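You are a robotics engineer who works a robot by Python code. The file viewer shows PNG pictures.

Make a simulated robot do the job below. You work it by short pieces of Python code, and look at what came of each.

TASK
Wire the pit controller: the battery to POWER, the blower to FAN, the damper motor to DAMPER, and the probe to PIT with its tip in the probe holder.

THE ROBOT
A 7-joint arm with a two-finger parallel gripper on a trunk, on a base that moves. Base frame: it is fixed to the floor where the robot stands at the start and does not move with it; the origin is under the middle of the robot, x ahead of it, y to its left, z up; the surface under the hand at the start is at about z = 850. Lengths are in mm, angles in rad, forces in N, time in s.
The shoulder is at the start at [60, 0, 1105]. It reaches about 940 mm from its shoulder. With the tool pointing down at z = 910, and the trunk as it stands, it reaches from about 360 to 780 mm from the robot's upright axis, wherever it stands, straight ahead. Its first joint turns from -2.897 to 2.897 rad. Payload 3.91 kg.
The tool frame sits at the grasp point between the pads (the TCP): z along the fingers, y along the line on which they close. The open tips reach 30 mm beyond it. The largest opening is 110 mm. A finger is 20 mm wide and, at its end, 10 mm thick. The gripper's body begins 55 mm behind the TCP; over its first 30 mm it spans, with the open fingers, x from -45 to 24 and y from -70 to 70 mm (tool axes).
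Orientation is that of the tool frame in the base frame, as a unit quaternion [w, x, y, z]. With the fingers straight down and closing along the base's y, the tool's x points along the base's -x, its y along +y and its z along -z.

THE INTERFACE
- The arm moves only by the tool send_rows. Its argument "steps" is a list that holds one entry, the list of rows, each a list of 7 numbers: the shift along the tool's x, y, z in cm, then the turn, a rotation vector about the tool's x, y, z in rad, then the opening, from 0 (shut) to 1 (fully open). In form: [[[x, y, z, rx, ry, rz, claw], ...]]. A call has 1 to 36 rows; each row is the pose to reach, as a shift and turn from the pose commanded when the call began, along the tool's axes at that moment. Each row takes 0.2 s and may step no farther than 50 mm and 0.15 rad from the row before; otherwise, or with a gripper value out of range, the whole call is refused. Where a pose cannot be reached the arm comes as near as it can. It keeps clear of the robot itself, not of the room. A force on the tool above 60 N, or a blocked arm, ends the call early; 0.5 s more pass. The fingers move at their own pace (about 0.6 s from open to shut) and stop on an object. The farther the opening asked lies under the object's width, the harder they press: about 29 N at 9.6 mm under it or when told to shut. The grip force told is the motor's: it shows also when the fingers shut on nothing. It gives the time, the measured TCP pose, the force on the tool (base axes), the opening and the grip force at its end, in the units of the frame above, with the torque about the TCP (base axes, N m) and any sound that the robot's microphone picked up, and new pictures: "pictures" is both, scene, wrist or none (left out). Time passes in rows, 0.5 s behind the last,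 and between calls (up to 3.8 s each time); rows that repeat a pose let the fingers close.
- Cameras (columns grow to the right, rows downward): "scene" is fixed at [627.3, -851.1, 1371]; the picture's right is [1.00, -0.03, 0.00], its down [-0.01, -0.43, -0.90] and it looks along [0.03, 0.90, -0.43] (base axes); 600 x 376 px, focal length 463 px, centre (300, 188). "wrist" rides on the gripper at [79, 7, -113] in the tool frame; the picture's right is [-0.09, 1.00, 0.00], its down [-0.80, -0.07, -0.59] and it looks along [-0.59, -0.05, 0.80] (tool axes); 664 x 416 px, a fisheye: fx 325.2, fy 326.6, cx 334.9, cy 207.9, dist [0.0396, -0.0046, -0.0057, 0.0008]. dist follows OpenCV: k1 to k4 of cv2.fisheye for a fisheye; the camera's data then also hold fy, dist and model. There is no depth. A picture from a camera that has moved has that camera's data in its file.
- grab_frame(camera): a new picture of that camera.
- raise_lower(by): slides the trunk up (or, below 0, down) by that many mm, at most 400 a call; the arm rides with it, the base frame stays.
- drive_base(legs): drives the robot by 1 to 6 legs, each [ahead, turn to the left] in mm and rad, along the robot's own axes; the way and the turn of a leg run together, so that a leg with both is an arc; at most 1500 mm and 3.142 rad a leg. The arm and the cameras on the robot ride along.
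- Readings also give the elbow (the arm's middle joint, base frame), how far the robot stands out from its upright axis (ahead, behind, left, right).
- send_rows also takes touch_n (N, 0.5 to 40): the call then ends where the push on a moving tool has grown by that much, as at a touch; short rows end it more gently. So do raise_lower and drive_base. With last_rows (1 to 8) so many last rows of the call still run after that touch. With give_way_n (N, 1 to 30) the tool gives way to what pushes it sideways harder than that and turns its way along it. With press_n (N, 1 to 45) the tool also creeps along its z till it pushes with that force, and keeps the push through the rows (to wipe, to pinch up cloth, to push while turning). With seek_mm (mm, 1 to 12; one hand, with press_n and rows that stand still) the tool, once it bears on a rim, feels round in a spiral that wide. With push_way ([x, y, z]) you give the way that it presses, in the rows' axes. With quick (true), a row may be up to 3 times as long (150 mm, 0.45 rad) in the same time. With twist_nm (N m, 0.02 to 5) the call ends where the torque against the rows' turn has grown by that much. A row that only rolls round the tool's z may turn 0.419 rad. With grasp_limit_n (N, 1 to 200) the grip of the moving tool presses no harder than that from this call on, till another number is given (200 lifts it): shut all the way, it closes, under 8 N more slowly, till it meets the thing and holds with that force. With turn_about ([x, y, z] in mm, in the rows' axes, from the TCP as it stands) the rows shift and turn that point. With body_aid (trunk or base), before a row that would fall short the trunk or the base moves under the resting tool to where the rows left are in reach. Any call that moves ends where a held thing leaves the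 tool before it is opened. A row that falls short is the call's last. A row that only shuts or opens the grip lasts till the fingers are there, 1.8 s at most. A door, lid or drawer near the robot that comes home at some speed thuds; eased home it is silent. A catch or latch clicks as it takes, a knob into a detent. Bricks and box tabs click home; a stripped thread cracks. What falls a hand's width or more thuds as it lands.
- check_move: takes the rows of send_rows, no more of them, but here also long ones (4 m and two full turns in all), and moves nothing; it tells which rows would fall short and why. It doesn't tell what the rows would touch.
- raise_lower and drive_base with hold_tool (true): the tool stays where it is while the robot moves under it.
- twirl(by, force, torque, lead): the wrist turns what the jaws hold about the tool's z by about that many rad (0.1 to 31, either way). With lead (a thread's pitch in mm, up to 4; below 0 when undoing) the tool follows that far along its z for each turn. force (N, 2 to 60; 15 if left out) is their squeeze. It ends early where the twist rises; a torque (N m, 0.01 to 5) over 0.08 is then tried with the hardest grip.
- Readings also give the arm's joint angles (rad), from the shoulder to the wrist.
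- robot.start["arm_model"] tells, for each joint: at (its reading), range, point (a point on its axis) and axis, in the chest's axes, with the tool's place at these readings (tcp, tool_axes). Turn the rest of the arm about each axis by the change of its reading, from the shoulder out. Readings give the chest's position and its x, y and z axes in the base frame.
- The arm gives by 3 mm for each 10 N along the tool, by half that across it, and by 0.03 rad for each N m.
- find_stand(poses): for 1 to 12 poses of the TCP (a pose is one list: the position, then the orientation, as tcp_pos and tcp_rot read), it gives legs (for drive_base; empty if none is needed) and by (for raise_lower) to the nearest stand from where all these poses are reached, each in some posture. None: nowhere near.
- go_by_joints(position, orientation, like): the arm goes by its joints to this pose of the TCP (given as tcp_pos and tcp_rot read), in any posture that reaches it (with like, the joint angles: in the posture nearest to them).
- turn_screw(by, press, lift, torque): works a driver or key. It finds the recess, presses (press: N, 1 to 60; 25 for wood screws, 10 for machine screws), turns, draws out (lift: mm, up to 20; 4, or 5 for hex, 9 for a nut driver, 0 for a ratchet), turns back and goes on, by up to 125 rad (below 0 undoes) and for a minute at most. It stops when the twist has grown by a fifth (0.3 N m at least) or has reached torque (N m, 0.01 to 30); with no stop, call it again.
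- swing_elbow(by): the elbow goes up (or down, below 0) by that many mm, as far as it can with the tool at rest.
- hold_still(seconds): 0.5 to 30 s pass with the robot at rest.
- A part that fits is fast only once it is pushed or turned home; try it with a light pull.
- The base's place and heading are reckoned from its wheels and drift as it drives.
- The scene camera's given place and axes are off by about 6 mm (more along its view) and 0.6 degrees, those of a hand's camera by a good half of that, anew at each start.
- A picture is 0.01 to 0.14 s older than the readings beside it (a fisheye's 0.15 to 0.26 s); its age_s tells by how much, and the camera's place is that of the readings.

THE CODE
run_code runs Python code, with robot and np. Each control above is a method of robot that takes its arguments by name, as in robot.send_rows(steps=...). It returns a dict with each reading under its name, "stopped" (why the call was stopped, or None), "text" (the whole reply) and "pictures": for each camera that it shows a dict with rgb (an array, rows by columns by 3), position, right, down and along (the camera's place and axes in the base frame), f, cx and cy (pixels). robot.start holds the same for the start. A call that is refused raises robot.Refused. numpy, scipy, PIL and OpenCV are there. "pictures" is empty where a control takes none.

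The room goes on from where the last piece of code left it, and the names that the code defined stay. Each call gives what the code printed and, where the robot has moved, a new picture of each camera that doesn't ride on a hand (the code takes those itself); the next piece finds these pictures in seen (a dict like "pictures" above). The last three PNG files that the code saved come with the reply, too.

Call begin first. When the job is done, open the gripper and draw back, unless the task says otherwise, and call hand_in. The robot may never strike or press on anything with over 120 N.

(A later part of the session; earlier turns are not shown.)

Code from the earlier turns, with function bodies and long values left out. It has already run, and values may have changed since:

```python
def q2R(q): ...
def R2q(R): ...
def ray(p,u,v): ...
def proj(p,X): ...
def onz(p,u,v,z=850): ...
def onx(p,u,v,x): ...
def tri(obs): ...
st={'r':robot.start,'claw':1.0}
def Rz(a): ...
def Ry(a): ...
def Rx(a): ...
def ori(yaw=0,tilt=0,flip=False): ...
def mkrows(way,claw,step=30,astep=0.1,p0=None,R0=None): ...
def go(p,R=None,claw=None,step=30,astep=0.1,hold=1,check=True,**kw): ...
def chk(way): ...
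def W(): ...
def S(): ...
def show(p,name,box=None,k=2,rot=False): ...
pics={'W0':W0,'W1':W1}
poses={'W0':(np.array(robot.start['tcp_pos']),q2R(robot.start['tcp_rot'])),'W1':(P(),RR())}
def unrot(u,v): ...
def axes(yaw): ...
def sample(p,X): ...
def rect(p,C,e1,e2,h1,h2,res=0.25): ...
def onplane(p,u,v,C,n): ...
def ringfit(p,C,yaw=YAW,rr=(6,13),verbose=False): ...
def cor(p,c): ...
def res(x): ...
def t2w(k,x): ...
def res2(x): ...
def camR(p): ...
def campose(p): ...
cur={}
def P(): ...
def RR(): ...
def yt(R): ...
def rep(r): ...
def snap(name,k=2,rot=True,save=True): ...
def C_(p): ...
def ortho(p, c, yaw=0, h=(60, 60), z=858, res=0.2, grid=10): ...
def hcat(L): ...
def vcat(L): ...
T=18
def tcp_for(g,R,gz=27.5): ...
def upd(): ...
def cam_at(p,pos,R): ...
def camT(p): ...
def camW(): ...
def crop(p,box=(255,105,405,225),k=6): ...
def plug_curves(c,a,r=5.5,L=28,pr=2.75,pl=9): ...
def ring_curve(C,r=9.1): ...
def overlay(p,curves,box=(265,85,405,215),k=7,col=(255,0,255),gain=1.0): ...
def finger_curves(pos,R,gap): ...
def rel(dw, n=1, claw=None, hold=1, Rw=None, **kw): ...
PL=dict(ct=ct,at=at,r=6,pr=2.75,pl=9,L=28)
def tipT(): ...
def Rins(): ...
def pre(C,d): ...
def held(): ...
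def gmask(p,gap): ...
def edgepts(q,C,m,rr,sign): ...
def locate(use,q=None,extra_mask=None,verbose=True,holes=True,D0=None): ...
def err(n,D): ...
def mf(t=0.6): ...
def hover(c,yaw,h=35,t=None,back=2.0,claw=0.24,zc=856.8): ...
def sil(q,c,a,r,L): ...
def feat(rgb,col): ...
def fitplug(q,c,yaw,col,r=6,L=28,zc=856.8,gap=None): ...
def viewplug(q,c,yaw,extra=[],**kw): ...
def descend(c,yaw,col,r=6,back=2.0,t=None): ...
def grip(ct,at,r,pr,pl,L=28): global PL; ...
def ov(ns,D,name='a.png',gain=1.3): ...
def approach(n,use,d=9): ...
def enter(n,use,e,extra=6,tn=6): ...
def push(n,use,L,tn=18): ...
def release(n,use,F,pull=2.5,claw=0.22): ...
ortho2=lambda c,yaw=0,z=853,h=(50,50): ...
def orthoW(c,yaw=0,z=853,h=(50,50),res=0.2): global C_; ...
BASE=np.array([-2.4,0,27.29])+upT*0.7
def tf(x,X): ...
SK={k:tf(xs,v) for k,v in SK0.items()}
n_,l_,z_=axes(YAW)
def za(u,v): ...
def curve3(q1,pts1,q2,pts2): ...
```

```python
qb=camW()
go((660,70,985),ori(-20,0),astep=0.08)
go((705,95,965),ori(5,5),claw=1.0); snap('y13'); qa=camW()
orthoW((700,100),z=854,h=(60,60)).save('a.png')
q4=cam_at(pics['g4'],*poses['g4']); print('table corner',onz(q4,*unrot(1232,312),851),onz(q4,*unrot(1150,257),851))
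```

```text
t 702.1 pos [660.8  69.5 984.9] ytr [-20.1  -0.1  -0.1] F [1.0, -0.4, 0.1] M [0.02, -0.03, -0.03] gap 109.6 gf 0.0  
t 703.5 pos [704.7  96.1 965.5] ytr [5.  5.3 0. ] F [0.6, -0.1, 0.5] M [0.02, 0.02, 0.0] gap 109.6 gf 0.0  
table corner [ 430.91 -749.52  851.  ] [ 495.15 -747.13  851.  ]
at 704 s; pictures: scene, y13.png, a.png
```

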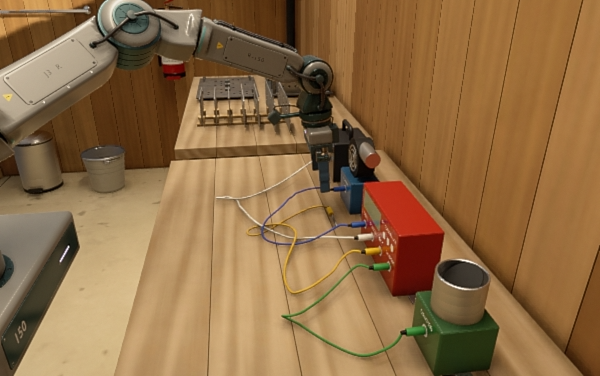

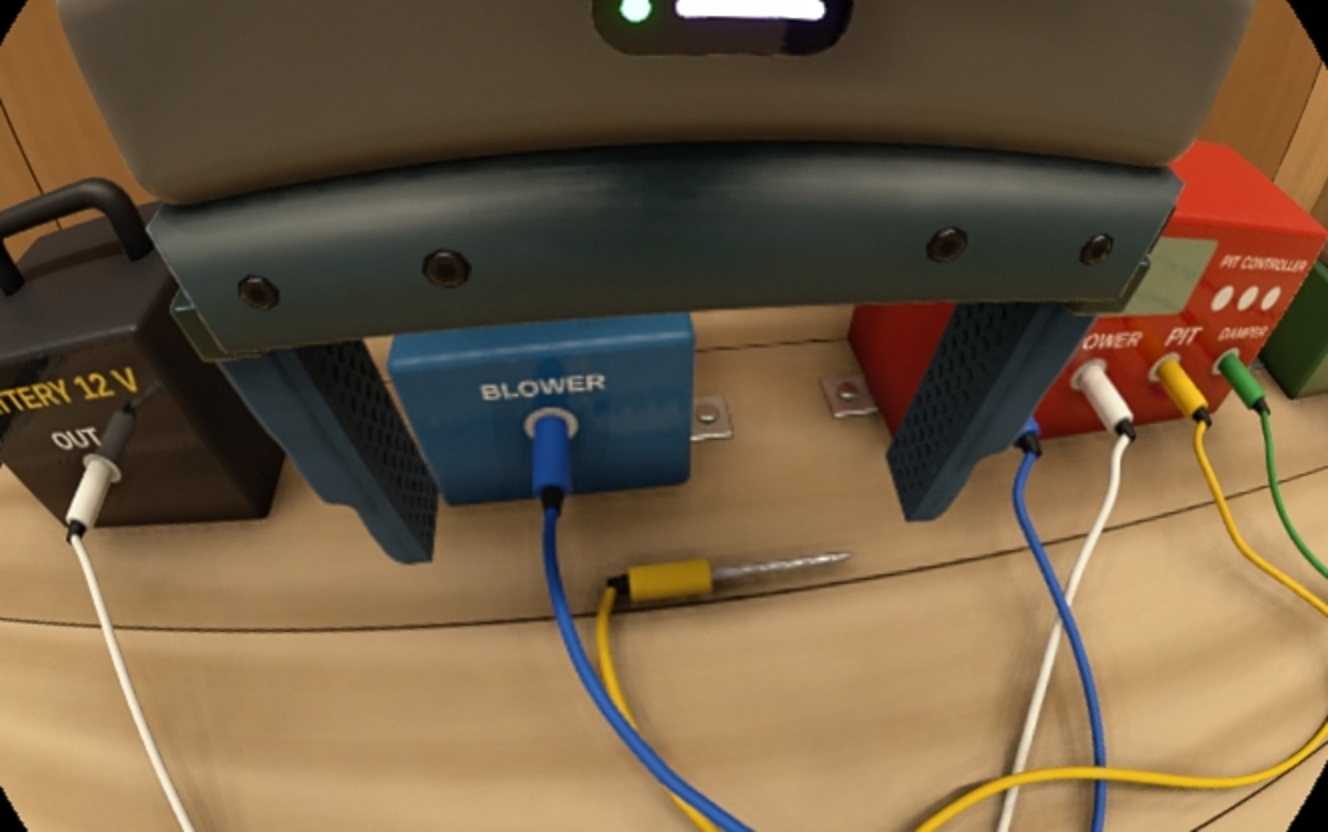

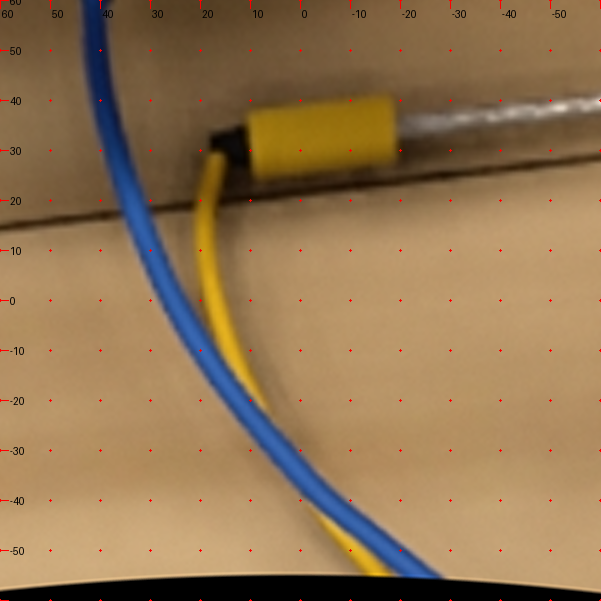

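```python
R=ori(10,4); gp=np.array([701,118.2,851.])
def tcp_tip(g,R,h): return np.array([g[0],g[1],851+h])-R[:,2]*30
l10=axes(10)[1]
go(tcp_tip(gp-l10*24,R,75),R,claw=0.115,hold=4)
go(tcp_tip(gp-l10*24,R,12),R,step=6,touch_n=4)
rel(l10*24,n=10,touch_n=4); snap('y14')
orthoW((P()+RR()[:,2]*30)[:2],10,z=854,h=(40,40),res=0.15).save('a.png')
```

```text
t 705.5 pos [702.7  93.3 955.9] ytr [10.   3.7  0.2] F [0.0, 1.6, -0.1] M [-0.01, 0.02, 0.0] gap 81.4 gf 0.5  ['mean force: [0.15, -0.13, -0.01]']
t 709.2 pos [705.   94.1 892.5] ytr [10.   4.2 -0.1] F [1.0, -0.2, -0.1] M [-0.02, -0.03, 0.03] gap 13.5 gf 0.1  
t 711.5 pos [701.  118.2 892.8] ytr [10.   4.2 -0.1] F [0.2, -0.2, -0.4] M [0.02, 0.03, 0.0] gap 13.5 gf 0.1
at 712 s; pictures: scene, y14.png, a.png
```

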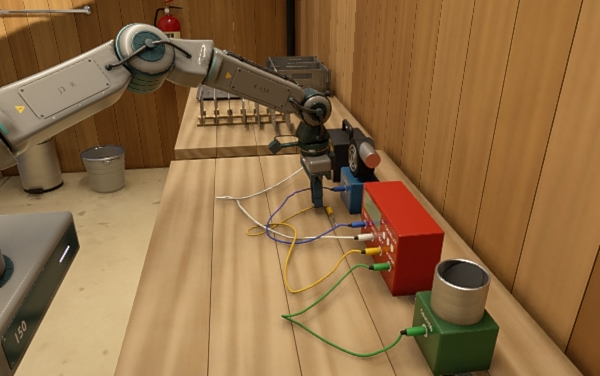

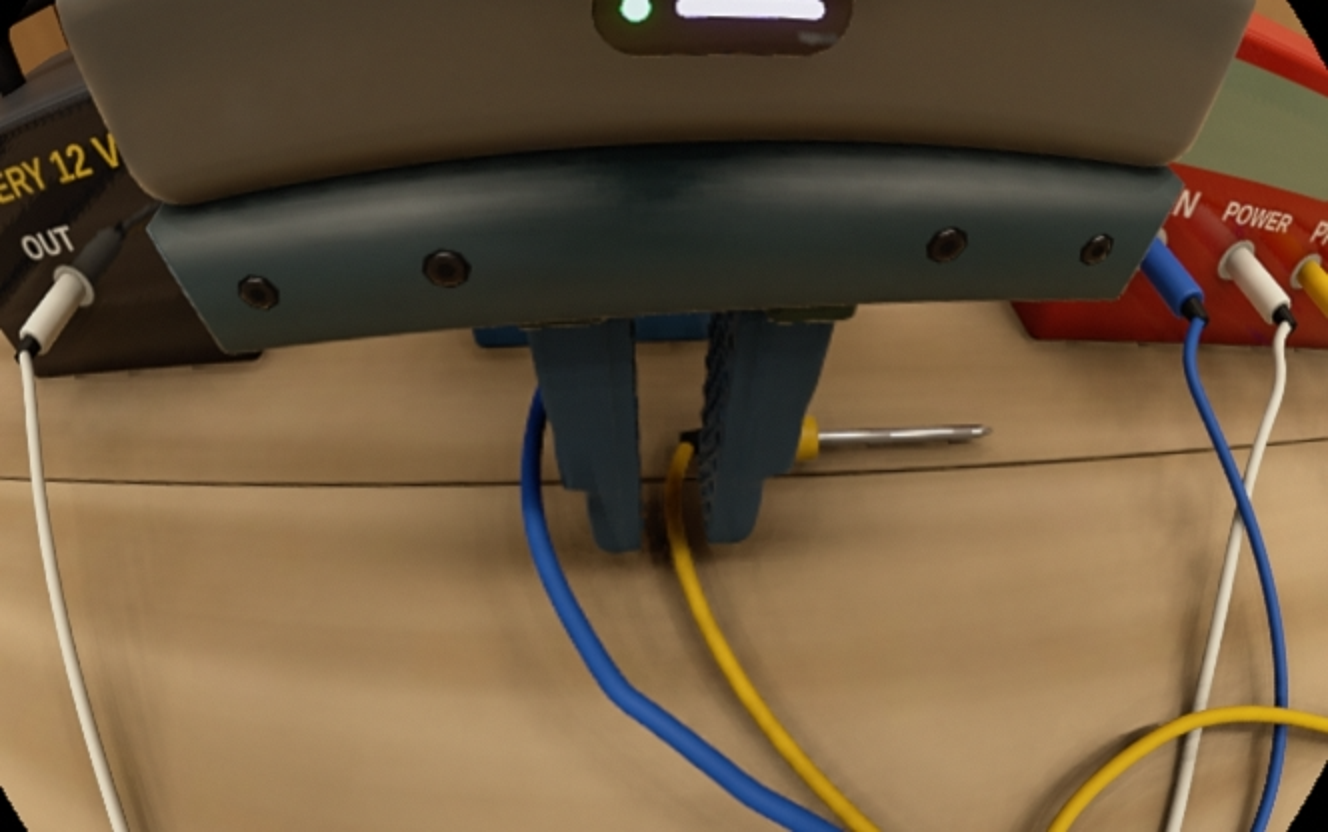

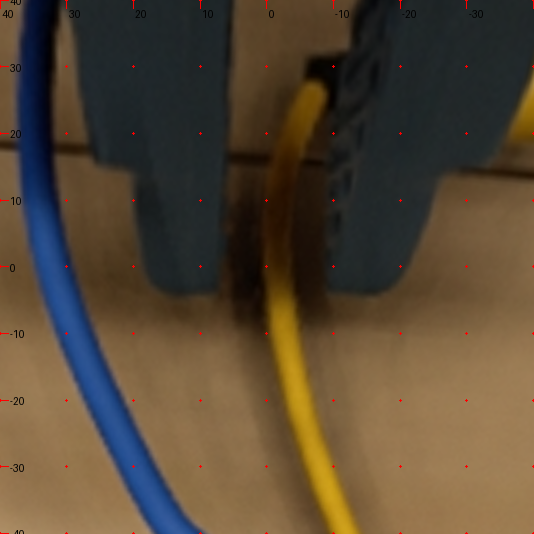

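```python
rel(-l10*2+[0,0,-5],n=3)
rel([0,0,-10],n=14,hold=0,touch_n=3)
rel([0,0,0],claw=0.0,hold=6,grasp_limit_n=16)
if st['r']['finger_gap']>1.5:
    rel([-20,-30,25],n=10,touch_n=4)
    go((670,55,1020),None,step=6,touch_n=4)
snap('y15')
show(S(),'s.png',box=(200,100,440,330),k=4)
```

```text
t 713.0 pos [700.3 116.  887.7] ytr [10.   4.1 -0.1] F [0.3, 0.1, 0.1] M [-0.03, 0.02, 0.0] gap 13.5 gf 0.0  
t 716.3 pos [700.9 115.3 880.1] ytr [10.   4.1 -0.1] F [-0.5, -0.6, 0.1] M [0.0, -0.01, 0.02] gap 13.4 gf 0.1 STOP stopped in row 14: the force on the tool changed by as much as was asked; the commanded pose now lies on the row's line, as far along as the tool got ["stopped in row 14: the force on the tool changed by as much as was asked; the commanded pose now lies on the row's line, as far along as the tool got"]
t 718.2 pos [699.9 115.6 880.2] ytr [10.   4.1 -0.1] F [0.1, -0.1, 0.4] M [-0.01, 0.02, 0.01] gap 3.0 gf 17.5  ['mean force: [0.2, 0.06, 0.54]']
t 720.7 pos [679.8  85.6 905.7] ytr [10.   4.1 -0.1] F [0.4, 0.6, -0.1] M [0.02, 0.01, -0.02] gap 3.0 gf 17.2  
t 725.9 pos [ 669.7   55.7 1019.5] ytr [10.   4.1 -0.1] F [-1.1, -0.2, 0.4] M [0.01, 0.01, -0.03] gap 3.0 gf 17.0
at 729 s; pictures: scene, y15.png, s.png
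```

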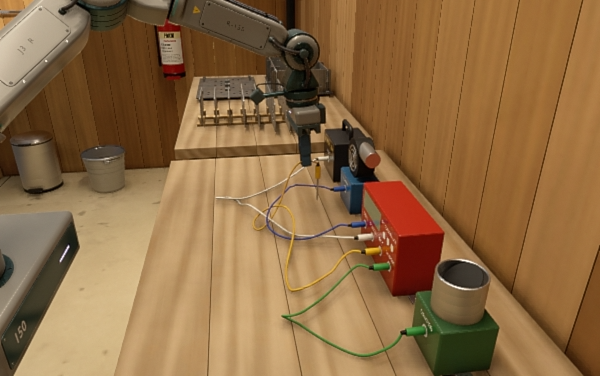

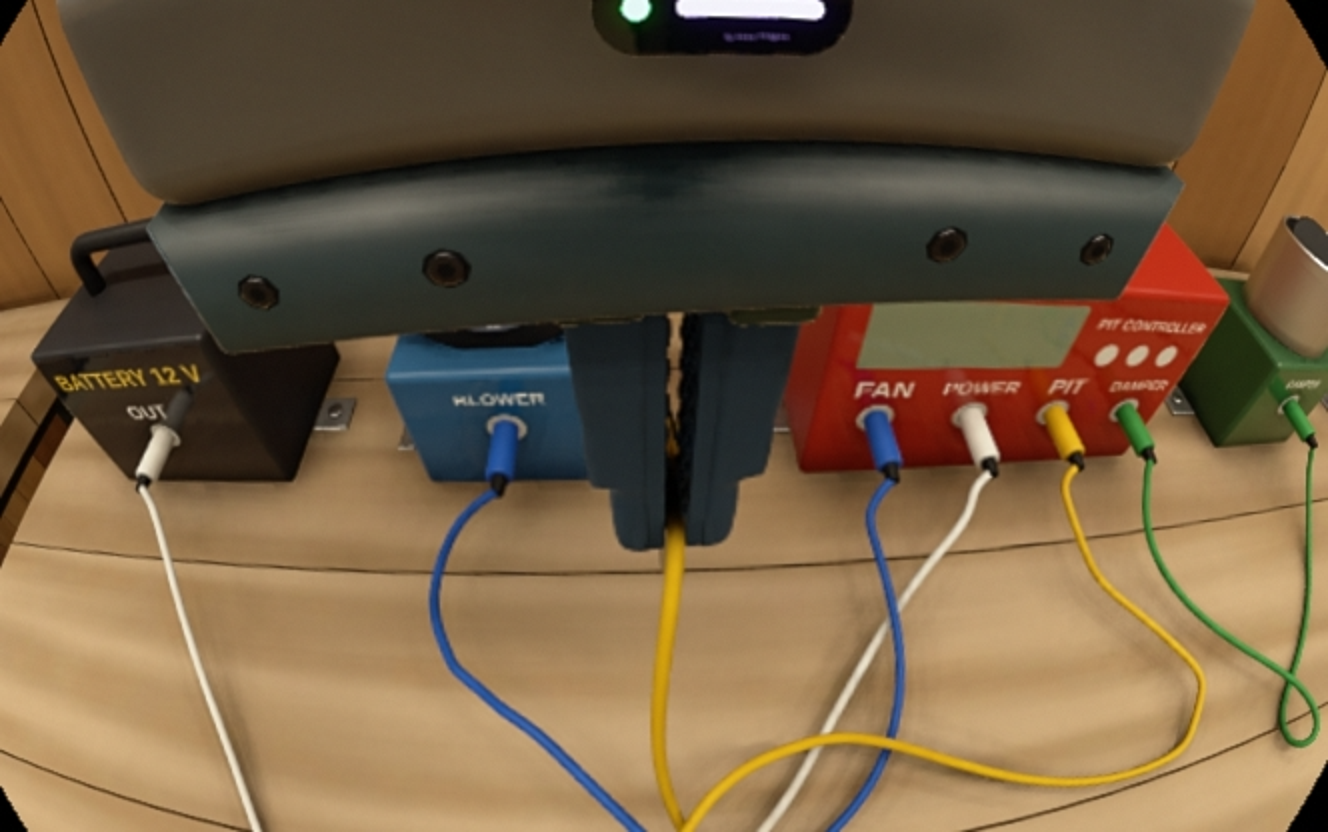

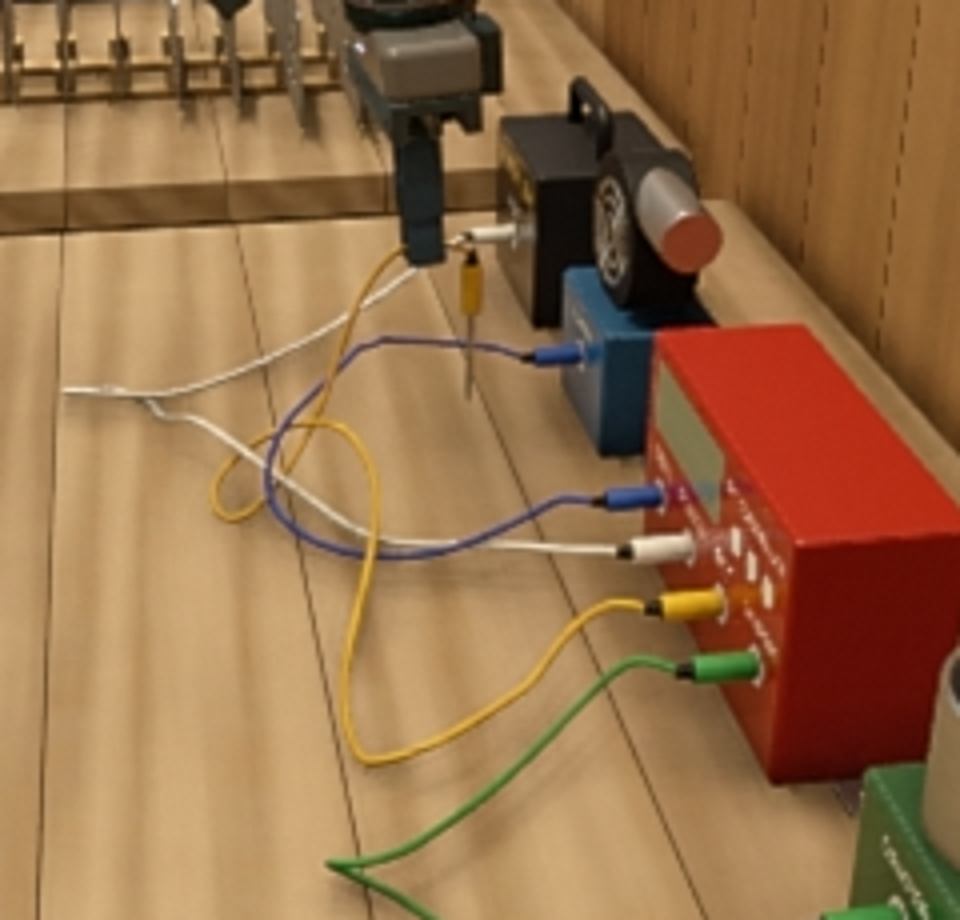

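```python
go((715,90,1170),None,step=8,touch_n=2.5)
show(S(),'s0.png',box=(200,60,440,330),k=3)
go((725,80,1300),ori(10,15),step=8,touch_n=2.5)
show(S(),'s.png',box=(200,20,440,330),k=3)
```

```text
t 736.1 pos [ 714.6   89.5 1170.5] ytr [10.   4.1 -0.1] F [-1.5, -0.8, -1.3] M [0.01, -0.01, 0.05] gap 3.0 gf 17.5  
t 740.6 pos [ 719.6   83.9 1237.5] ytr [9.9 9.7 0. ] F [0.2, 0.2, 0.3] M [-0.02, 0.02, 0.0] gap 3.0 gf 17.8  ['out of reach, approached as far as the arm can: row 10 (row 10: the arm is stretched; short by 8.0 mm and 0.017 rad)']
at 742 s; pictures: scene, s0.png, s.png
```

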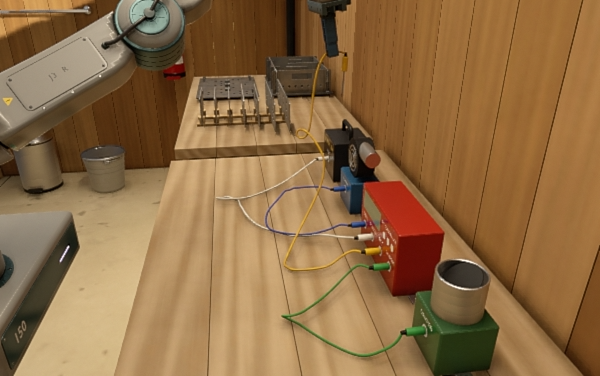

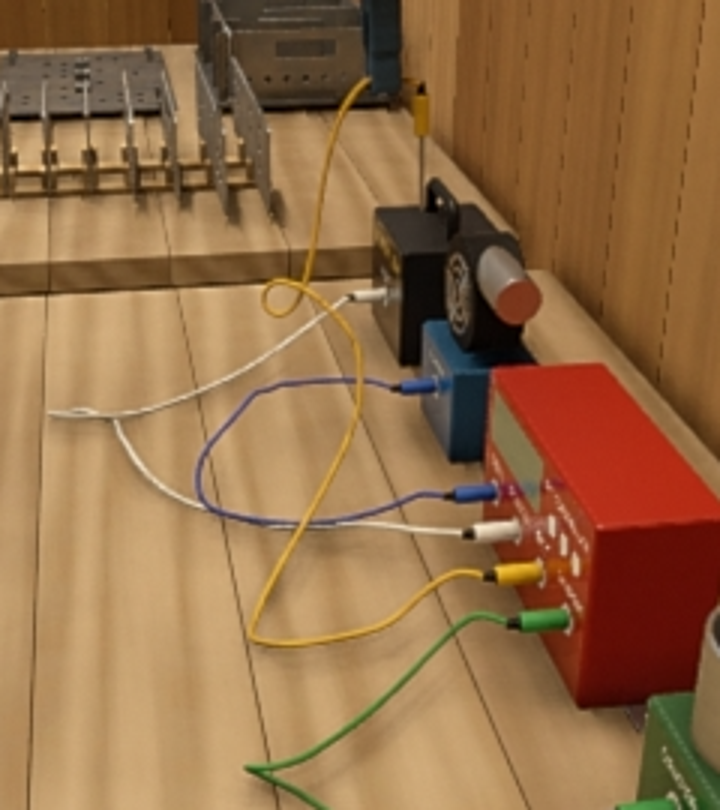

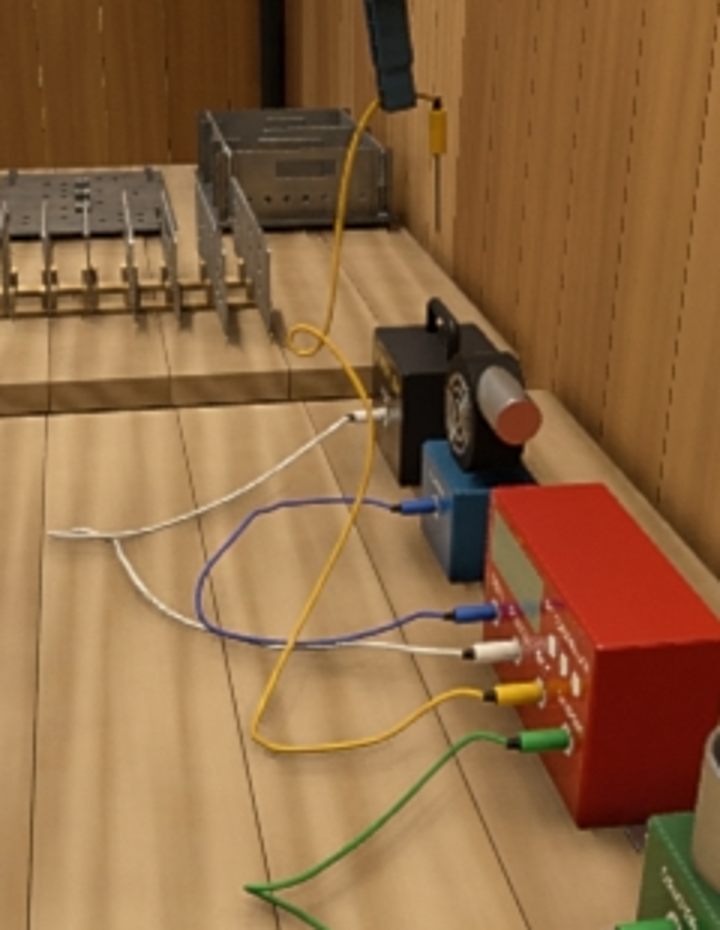

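```python
go((600,-60,1280),ori(0,5),step=12,astep=0.05)
go((520,-270,1230),ori(-45,0),step=12,astep=0.05)
show(S(),'s0.png',box=(120,20,480,376),k=2)
go((540,-440,1090),ori(-45,0),step=10)
go((630,-540,1000),ori(-45,0),step=8)
robot.hold_still(seconds=2); snap('y16')
```

```text
t 748.7 pos [ 599.7  -60.9 1280. ] ytr [ 0.3  5.2 -0.2] F [-0.2, 0.0, 0.0] M [0.02, 0.03, 0.01] gap 3.0 gf 17.0  
t 754.0 pos [ 520.8 -270.3 1230.1] ytr [-45.    0.1  -0. ] F [-0.5, -1.2, -1.5] M [0.02, 0.0, -0.03] gap 3.0 gf 17.2  
t 760.4 pos [ 538.4 -438.5 1089.6] ytr [-45.    0.1   0. ] F [0.0, -0.1, -0.2] M [0.0, 0.0, -0.03] gap 3.0 gf 17.5  
t 765.6 pos [ 630.2 -540.9  999.8] ytr [-45.  -0.  -0.] F [0.6, 1.3, -0.3] M [0.06, 0.0, 0.03] gap 3.0 gf 16.2
at 770 s; pictures: scene, s0.png, y16.png
```

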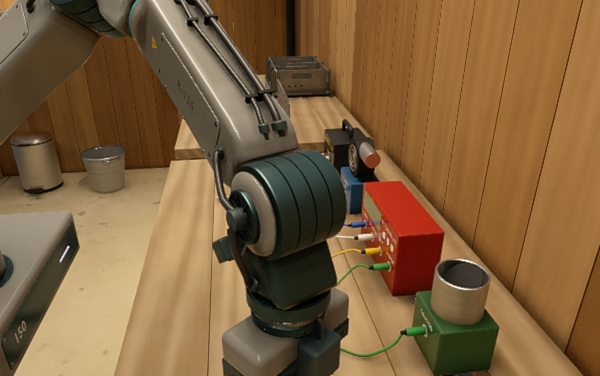

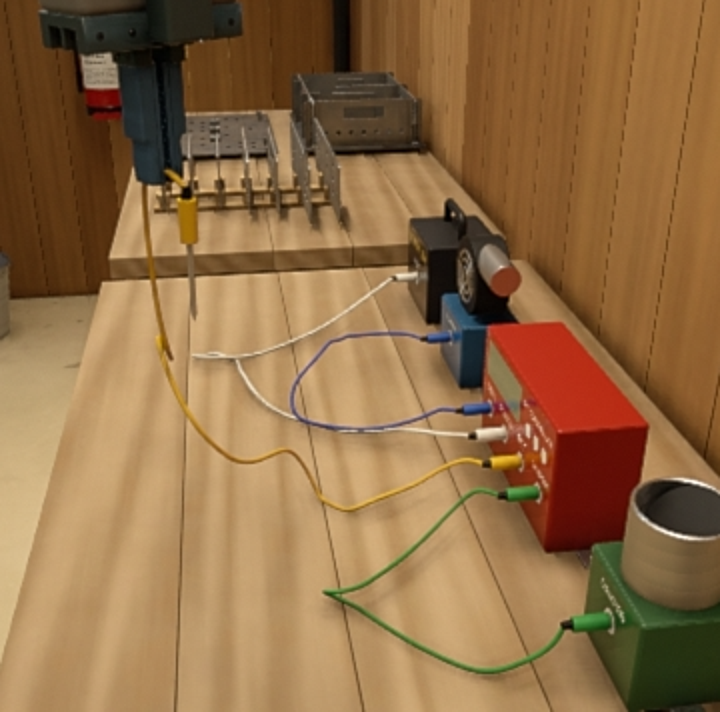

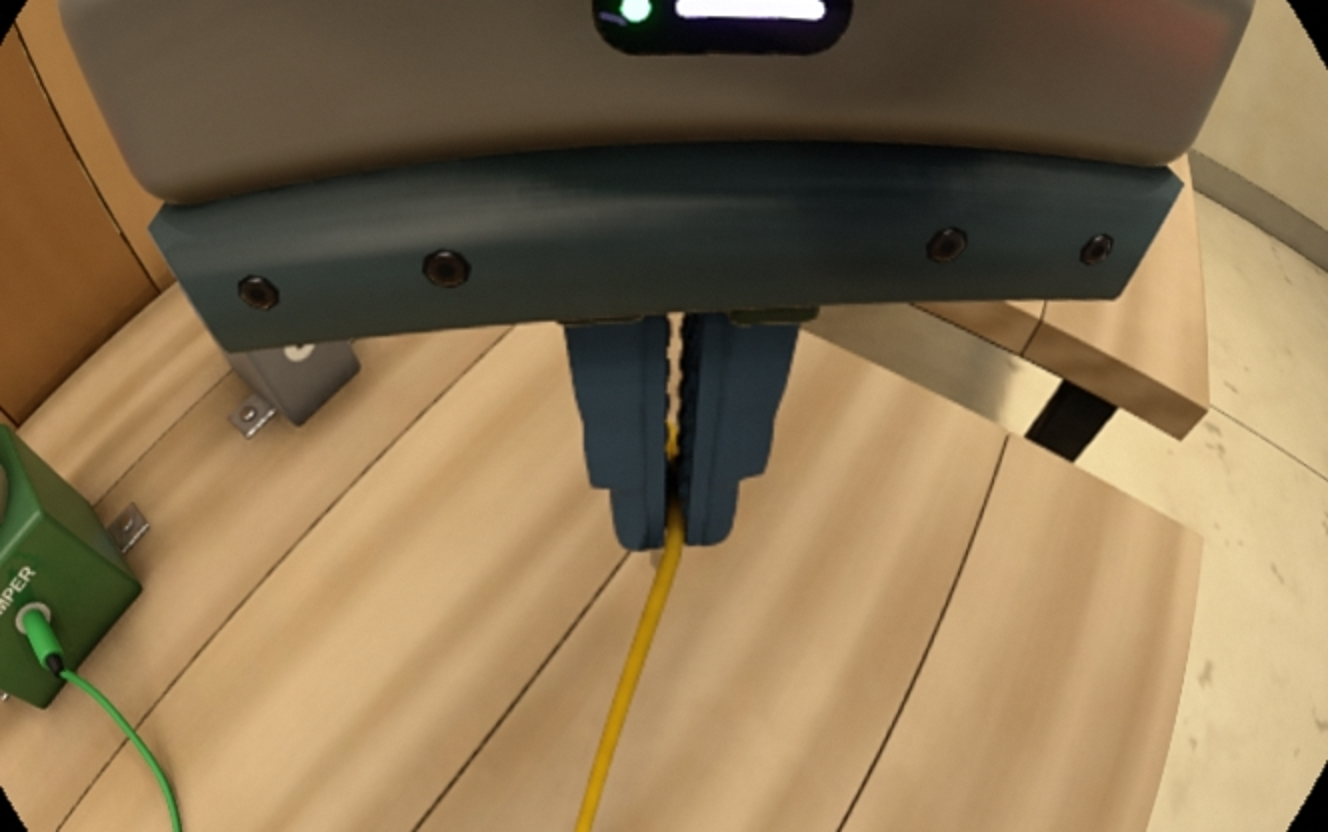

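```python
R=ori(-65,0); a65=axes(-65)[0]; b=np.array([640,-560,0.])
go(b+[0,0,985],R,step=5,astep=0.03)
robot.hold_still(seconds=1.5)
way=[(b-a65*d+[0,0,z],R) for d,z in [(3,974),(12,968),(28,962),(48,950),(70,927),(86,900),(98,884.5)]]
rows=mkrows(way,0.0,step=5); rep(robot.send_rows(steps=[rows],touch_n=4))
snap('y17')
rel([0,0,0],claw=0.07,hold=5,grasp_limit_n=200); robot.hold_still(seconds=1)
rel([0,0,0],claw=0.3,hold=3)
rel([0,0,70],n=6,claw=0.9); robot.hold_still(seconds=2); snap('y18')
```

```text
t 773.5 pos [ 640.3 -560.1  983.9] ytr [-65.1  -0.4  -0. ] F [0.6, 0.2, -0.6] M [0.01, 0.01, -0.01] gap 3.0 gf 17.0  
t 782.9 pos [ 598.1 -470.7  884.8] ytr [-65.1   0.2  -0.3] F [-0.7, -0.2, -0.7] M [0.02, -0.01, -0.02] gap 3.0 gf 17.3  
t 785.2 pos [ 598.4 -471.6  884.8] ytr [-65.    0.2  -0. ] F [-0.1, -0.6, 0.0] M [0.0, -0.01, -0.01] gap 8.6 gf 0.1  ['mean force: [0.06, -0.02, 0.01]']
t 787.4 pos [ 598.5 -471.5  884.6] ytr [-65.    0.2  -0. ] F [0.0, 0.1, -0.5] M [0.01, 0.03, -0.01] gap 32.7 gf 0.0  ['mean force: [0.03, 0.16, 0.17]']
t 789.0 pos [ 599.  -471.8  954.6] ytr [-65.1   0.3   0.1] F [0.2, 0.0, -0.2] M [0.0, -0.02, -0.02] gap 99.0 gf 0.1
at 792 s; pictures: scene, y17.png, y18.png
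```

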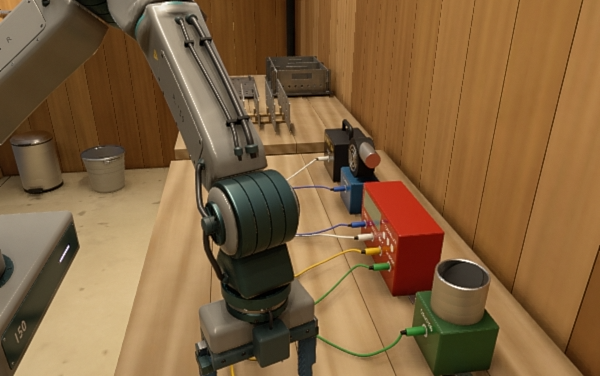

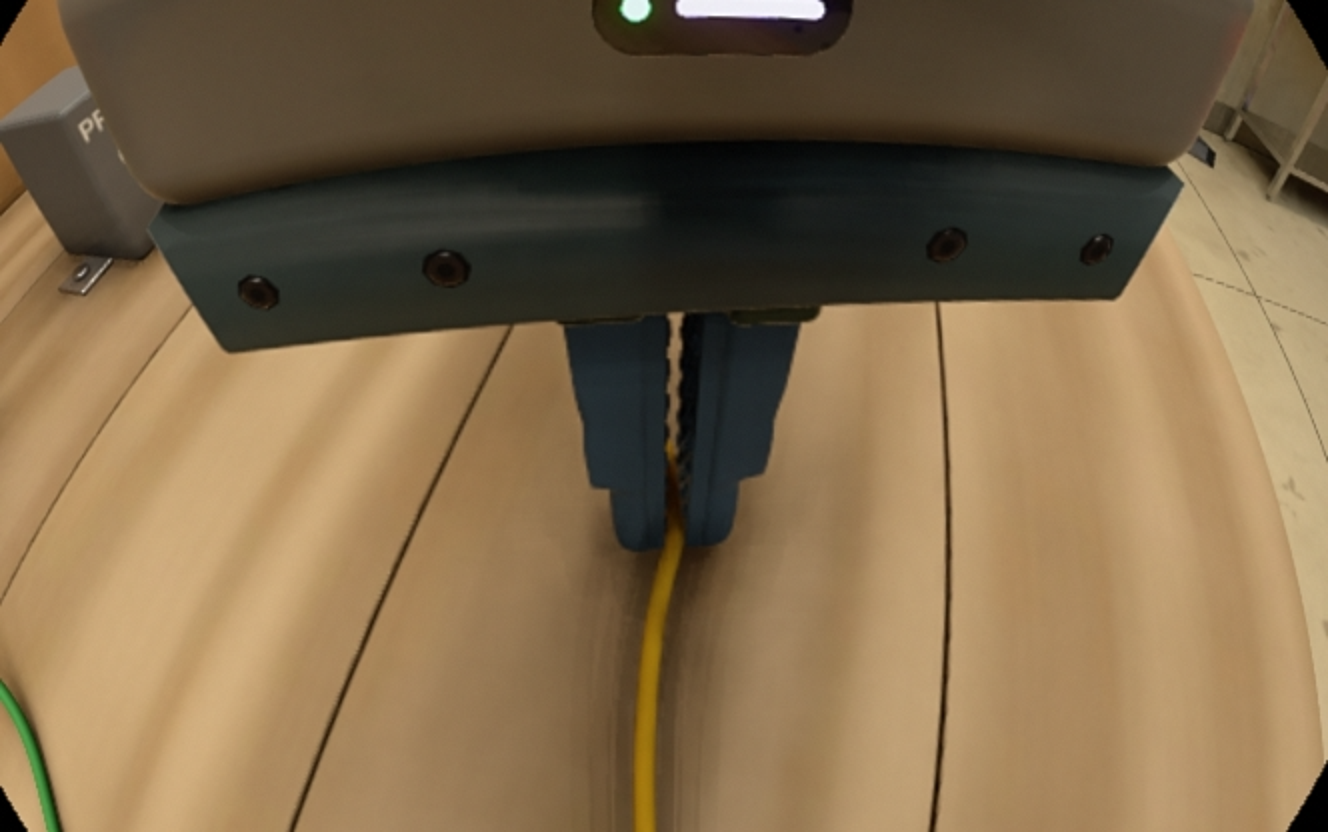

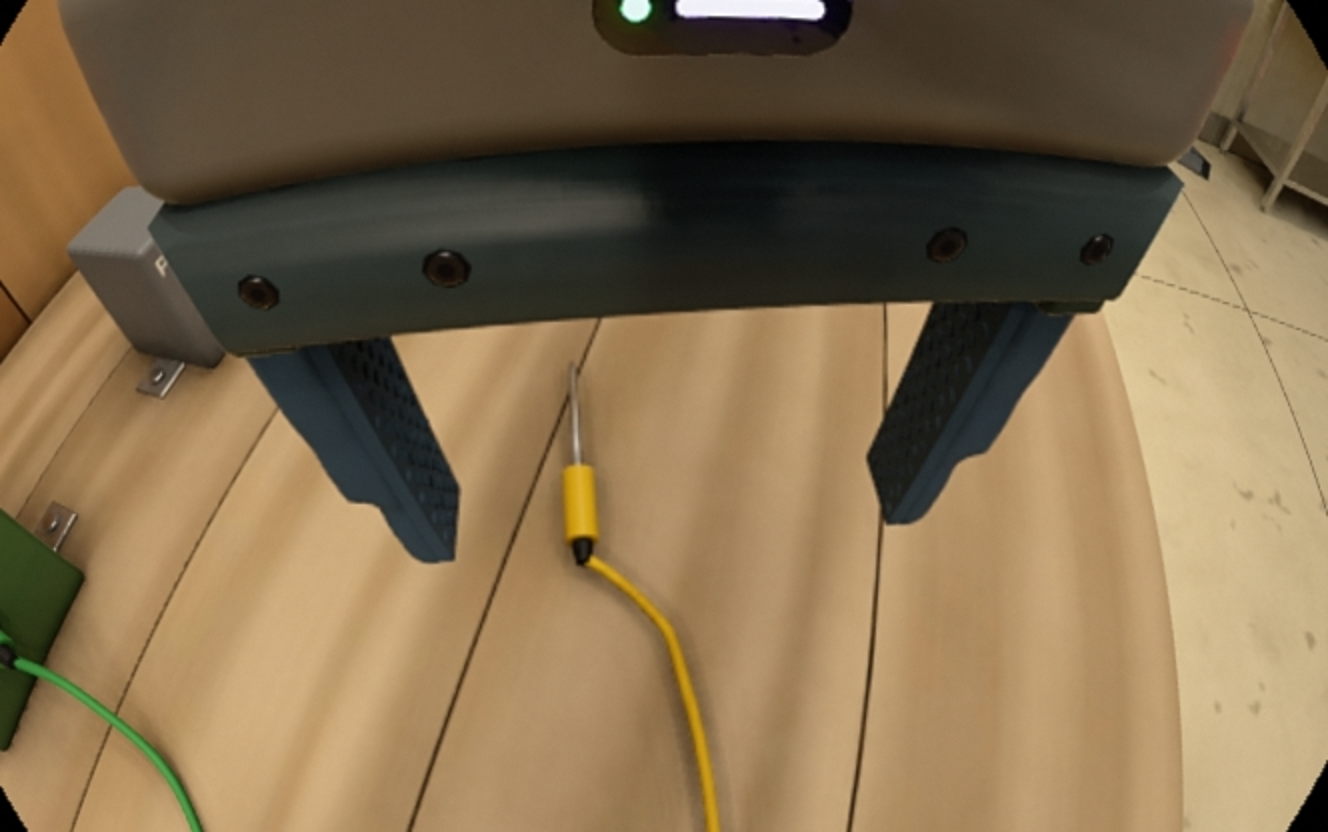

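```python
q1=camW(); root=onz(q1,*unrot(578,468),860); tp=onz(q1,*unrot(572,361),856.8); hc=onz(q1,*unrot(580,505),857.5); print(root,tp,hc)
yp=np.degrees(np.arctan2(*(tp-hc)[1::-1])); print(yp)
mid=(hc+tp)/2
go((mid[0]-20,mid[1]-5,945),ori(yp+90,15),claw=1.0,astep=0.08); snap('y19'); q2=camW()
orthoW(mid[:2],yp+90,z=856.8,h=(70,25),res=0.12).save('a.png')
```

```text
[ 647.23 -511.45  860.  ] [ 672.2  -560.51  856.8 ] [ 641.21 -498.82  857.5 ]
-63.32592880328932
t 796.1 pos [ 636.1 -535.7  944. ] ytr [26.6 15.1  0.1] F [-0.2, -0.1, -0.3] M [0.01, 0.0, -0.01] gap 109.8 gf 0.1
at 797 s; pictures: scene, y19.png, a.png
```

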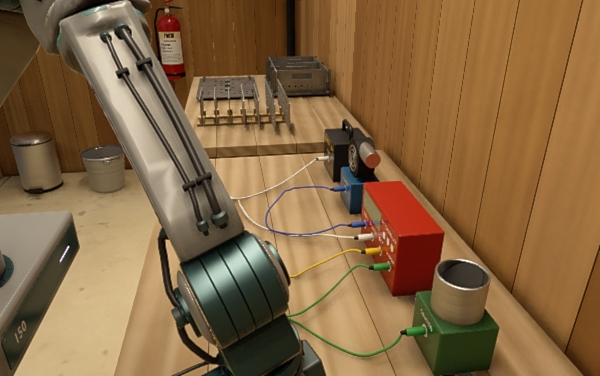

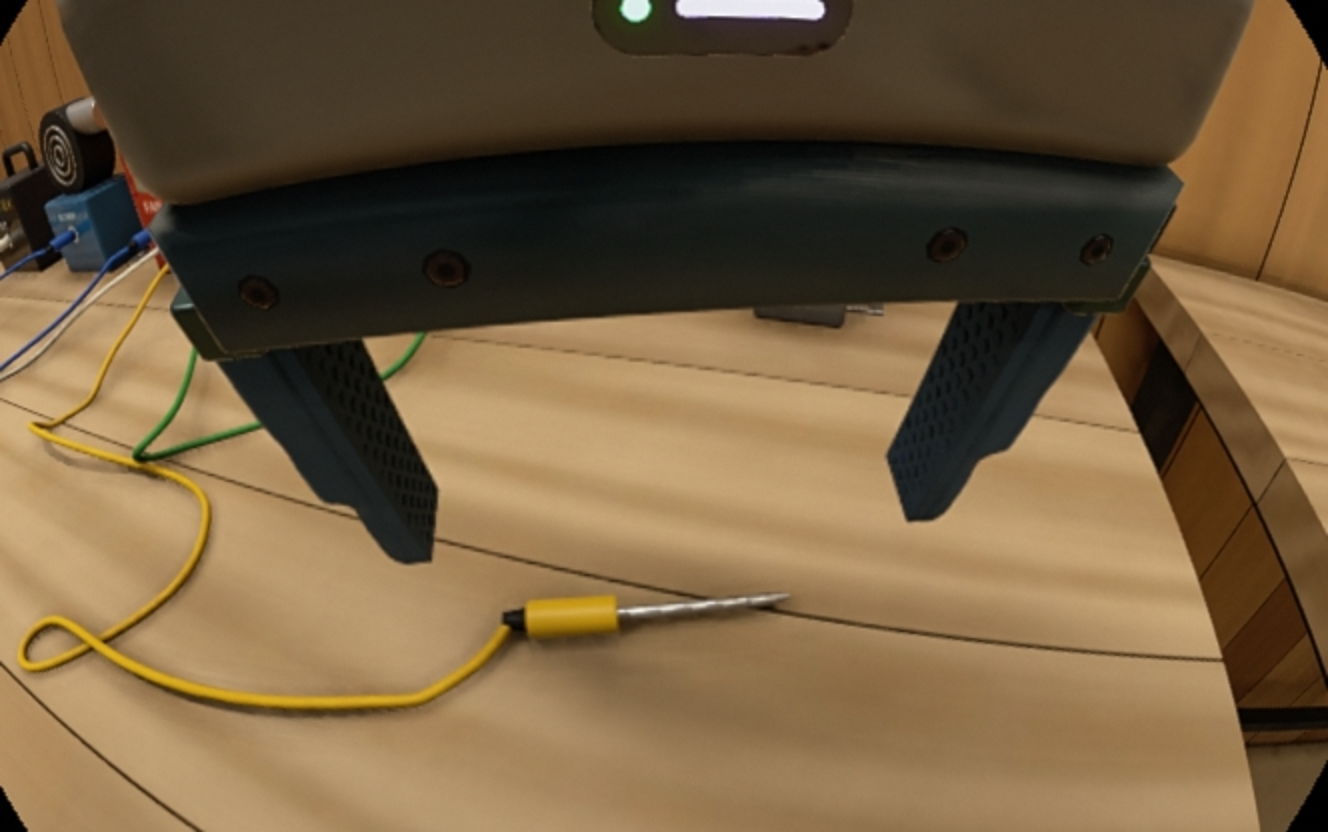

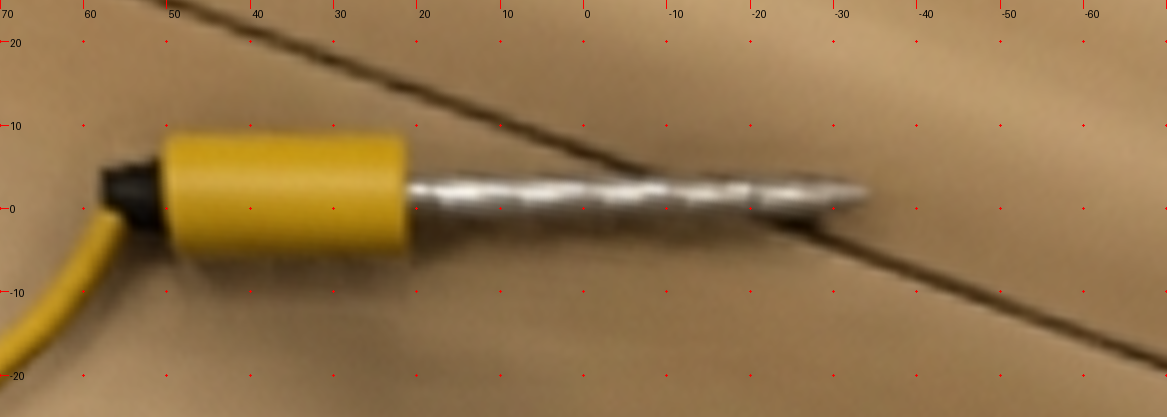

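```python
a_,l2,_=axes(yp); cp=mid-a_*35.8+l2*1.0; cp[2]=856.8
go((cp[0],cp[1],960),ori(yp+45,15),claw=0.23,astep=0.08)
p,R=hover(cp,yp,back=2.5); go(p,R,astep=0.08); snap('tmp',save=False)
c1,y1=fitplug(camW(),cp,yp,'yellow'); print(cp,c1,y1)
c2,y2,ct,at=descend((c1+cp)/2,yp,'yellow',back=2.5)
at=RR().T@axes(yp)[0]
if abs(ct[1])<3 and -5.5<ct[0]<0: grip(ct,at,6,2.0,55)
PL['ct']=BASE+PL['at']*0.0
overlay(camT(cur['w']),held(),box=(290,125,380,250),k=8).save('b.png')
```

```text
t 799.2 pos [ 642.3 -496.4  959.2] ytr [-18.2  15.   -0. ] F [0.4, -0.4, 0.9] M [0.0, 0.03, -0.01] gap 24.8 gf 0.1  
t 801.7 pos [ 635.7 -488.2  918.5] ytr [-63.2  18.2  -0.2] F [0.4, 0.2, -0.3] M [0.0, 0.04, 0.0] gap 24.8 gf 0.1  
[ 641.53 -497.23  856.8 ] [ 640.56 -498.05  856.8 ] -63.57495008678812
t 803.2 pos [ 637.  -488.3  888.2] ytr [-63.6  17.9   0.3] F [-0.8, -0.4, -0.9] M [0.0, -0.03, 0.03] gap 24.8 gf 0.0  
t 806.6 pos [ 636.3 -488.2  881.6] ytr [-63.6  18.    0.3] F [-0.5, 1.1, 0.0] M [-0.02, 0.01, 0.0] gap 24.8 gf 0.0 STOP stopped in row 15: the force on the tool changed by as much as was asked; the commanded pose now lies on the row's line, as far along as the tool got ["stopped in row 15: the force on the tool changed by as much as was asked; the commanded pose now lies on the row's line, as far along as the tool got"]
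low 850.0 plug [ 640.85 -498.16  856.62] -61.70107774334866 in tool [-2.62 -0.46 27.15] [-0.95  0.03  0.31]
t 807.4 pos [ 636.3 -488.3  881.6] ytr [-63.6  18.    0.3] F [-0.4, -0.1, -0.2] M [0.03, -0.04, 0.02] gap 24.8 gf 0.2  
t 808.8 pos [ 636.3 -488.2  881.8] ytr [-63.6  18.    0.3] F [-0.1, -0.3, -0.4] M [-0.03, -0.03, 0.0] gap 10.5 gf 29.5  ['mean force: [-0.11, -0.05, 0.34]']
t 810.7 pos [ 635.2 -487.   922. ] ytr [-63.7  17.9   0.4] F [-0.4, -0.2, -0.1] M [0.03, 0.0, 0.01] gap 10.5 gf 28.7
at 811 s; pictures: scene, a.png, b.png
```

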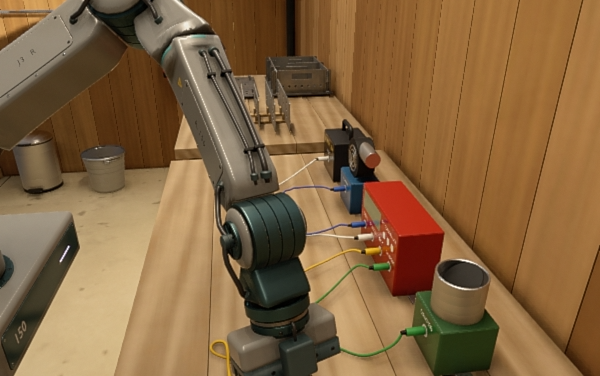

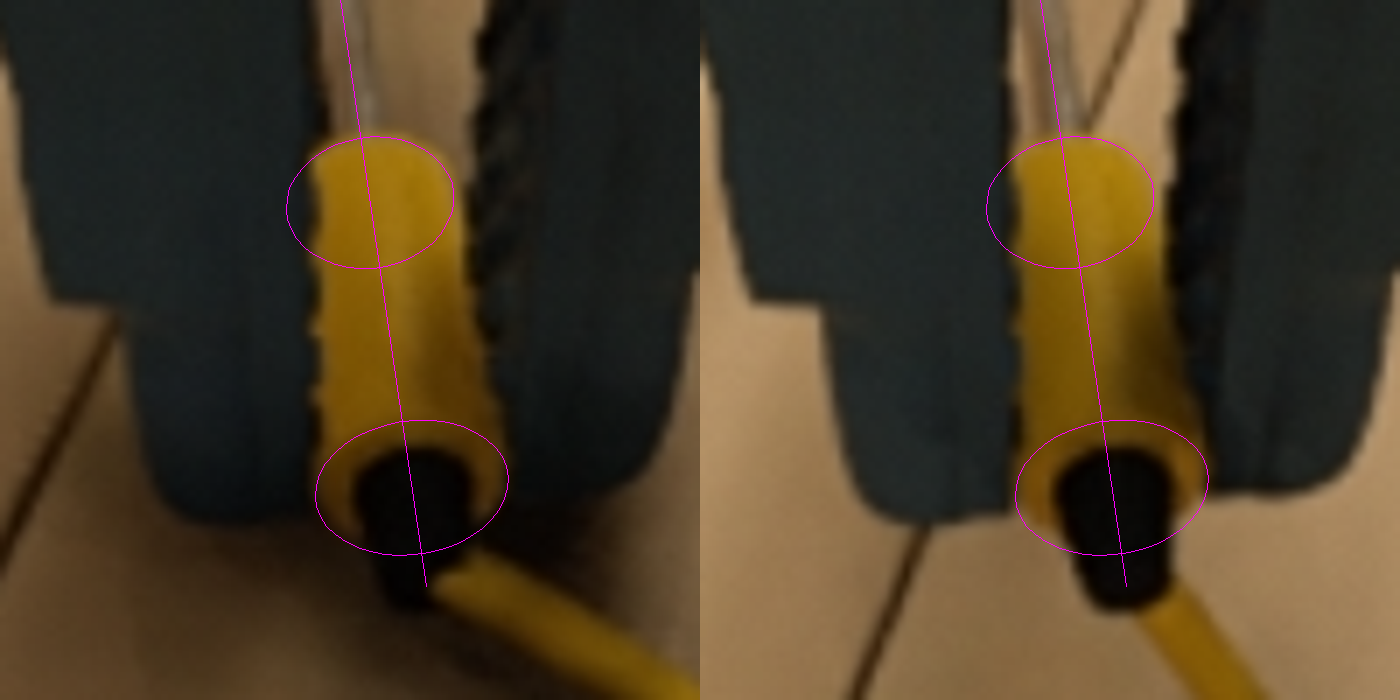

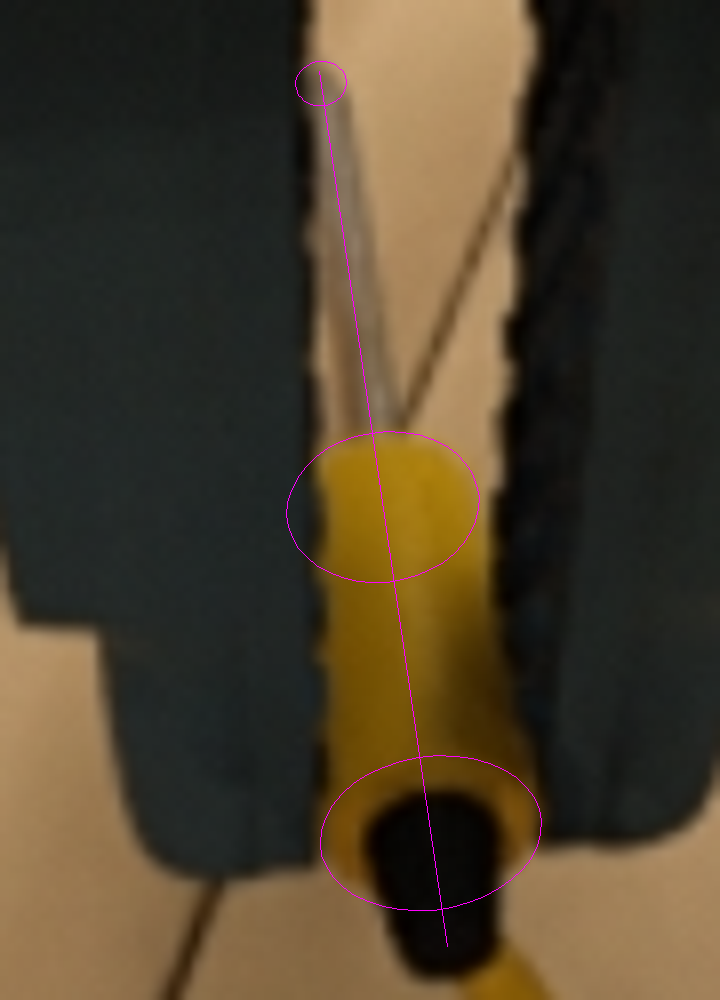

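```python
PL['ct']=BASE+PL['at']*(-0.5)
go((640,-510,975),ori(-30,T),step=10,astep=0.05)
p,R=pre(SK['holder'],70); go(p+[0,0,40],R,step=10,astep=0.05)
p,R=pre(SK['holder'],8); go(p+l_*7+z_*14,R,step=8); snap('i9')
D=locate(['holder']); e=err('holder',D)
overlay(camW(),[P()+cv@RR().T for cv in held()]+[ring_curve(SK['holder']+D)],box=(270,125,400,262),k=7,gain=1.2).save('a.png')
```

```text
t 814.0 pos [ 641.3 -510.3  976.4] ytr [-29.9  18.1   0.1] F [0.2, 0.3, -0.6] M [0.01, 0.02, -0.05] gap 10.5 gf 29.0  
t 817.0 pos [ 697.6 -542.5  959.6] ytr [ 6.7 17.9 -0.3] F [0.7, -0.3, -0.5] M [0.01, -0.03, 0.01] gap 10.5 gf 28.6  
t 819.4 pos [ 759.8 -527.6  935.8] ytr [ 6.6 17.9  0.2] F [-0.7, 0.4, -0.5] M [-0.03, 0.0, -0.01] gap 10.5 gf 29.3  
D(n,l,z) [0.36 0.12 0.71] dr -0.0 rms 0.34 [('holder', 41, 0, 9.1), ('holder', 90, 1, 2.5)]
socket - tip (n,l,z): [  7.95  -6.89 -14.06] axis err deg (l,z) [-0.14 -0.11]
at 820 s; pictures: scene, i9.png, a.png
```

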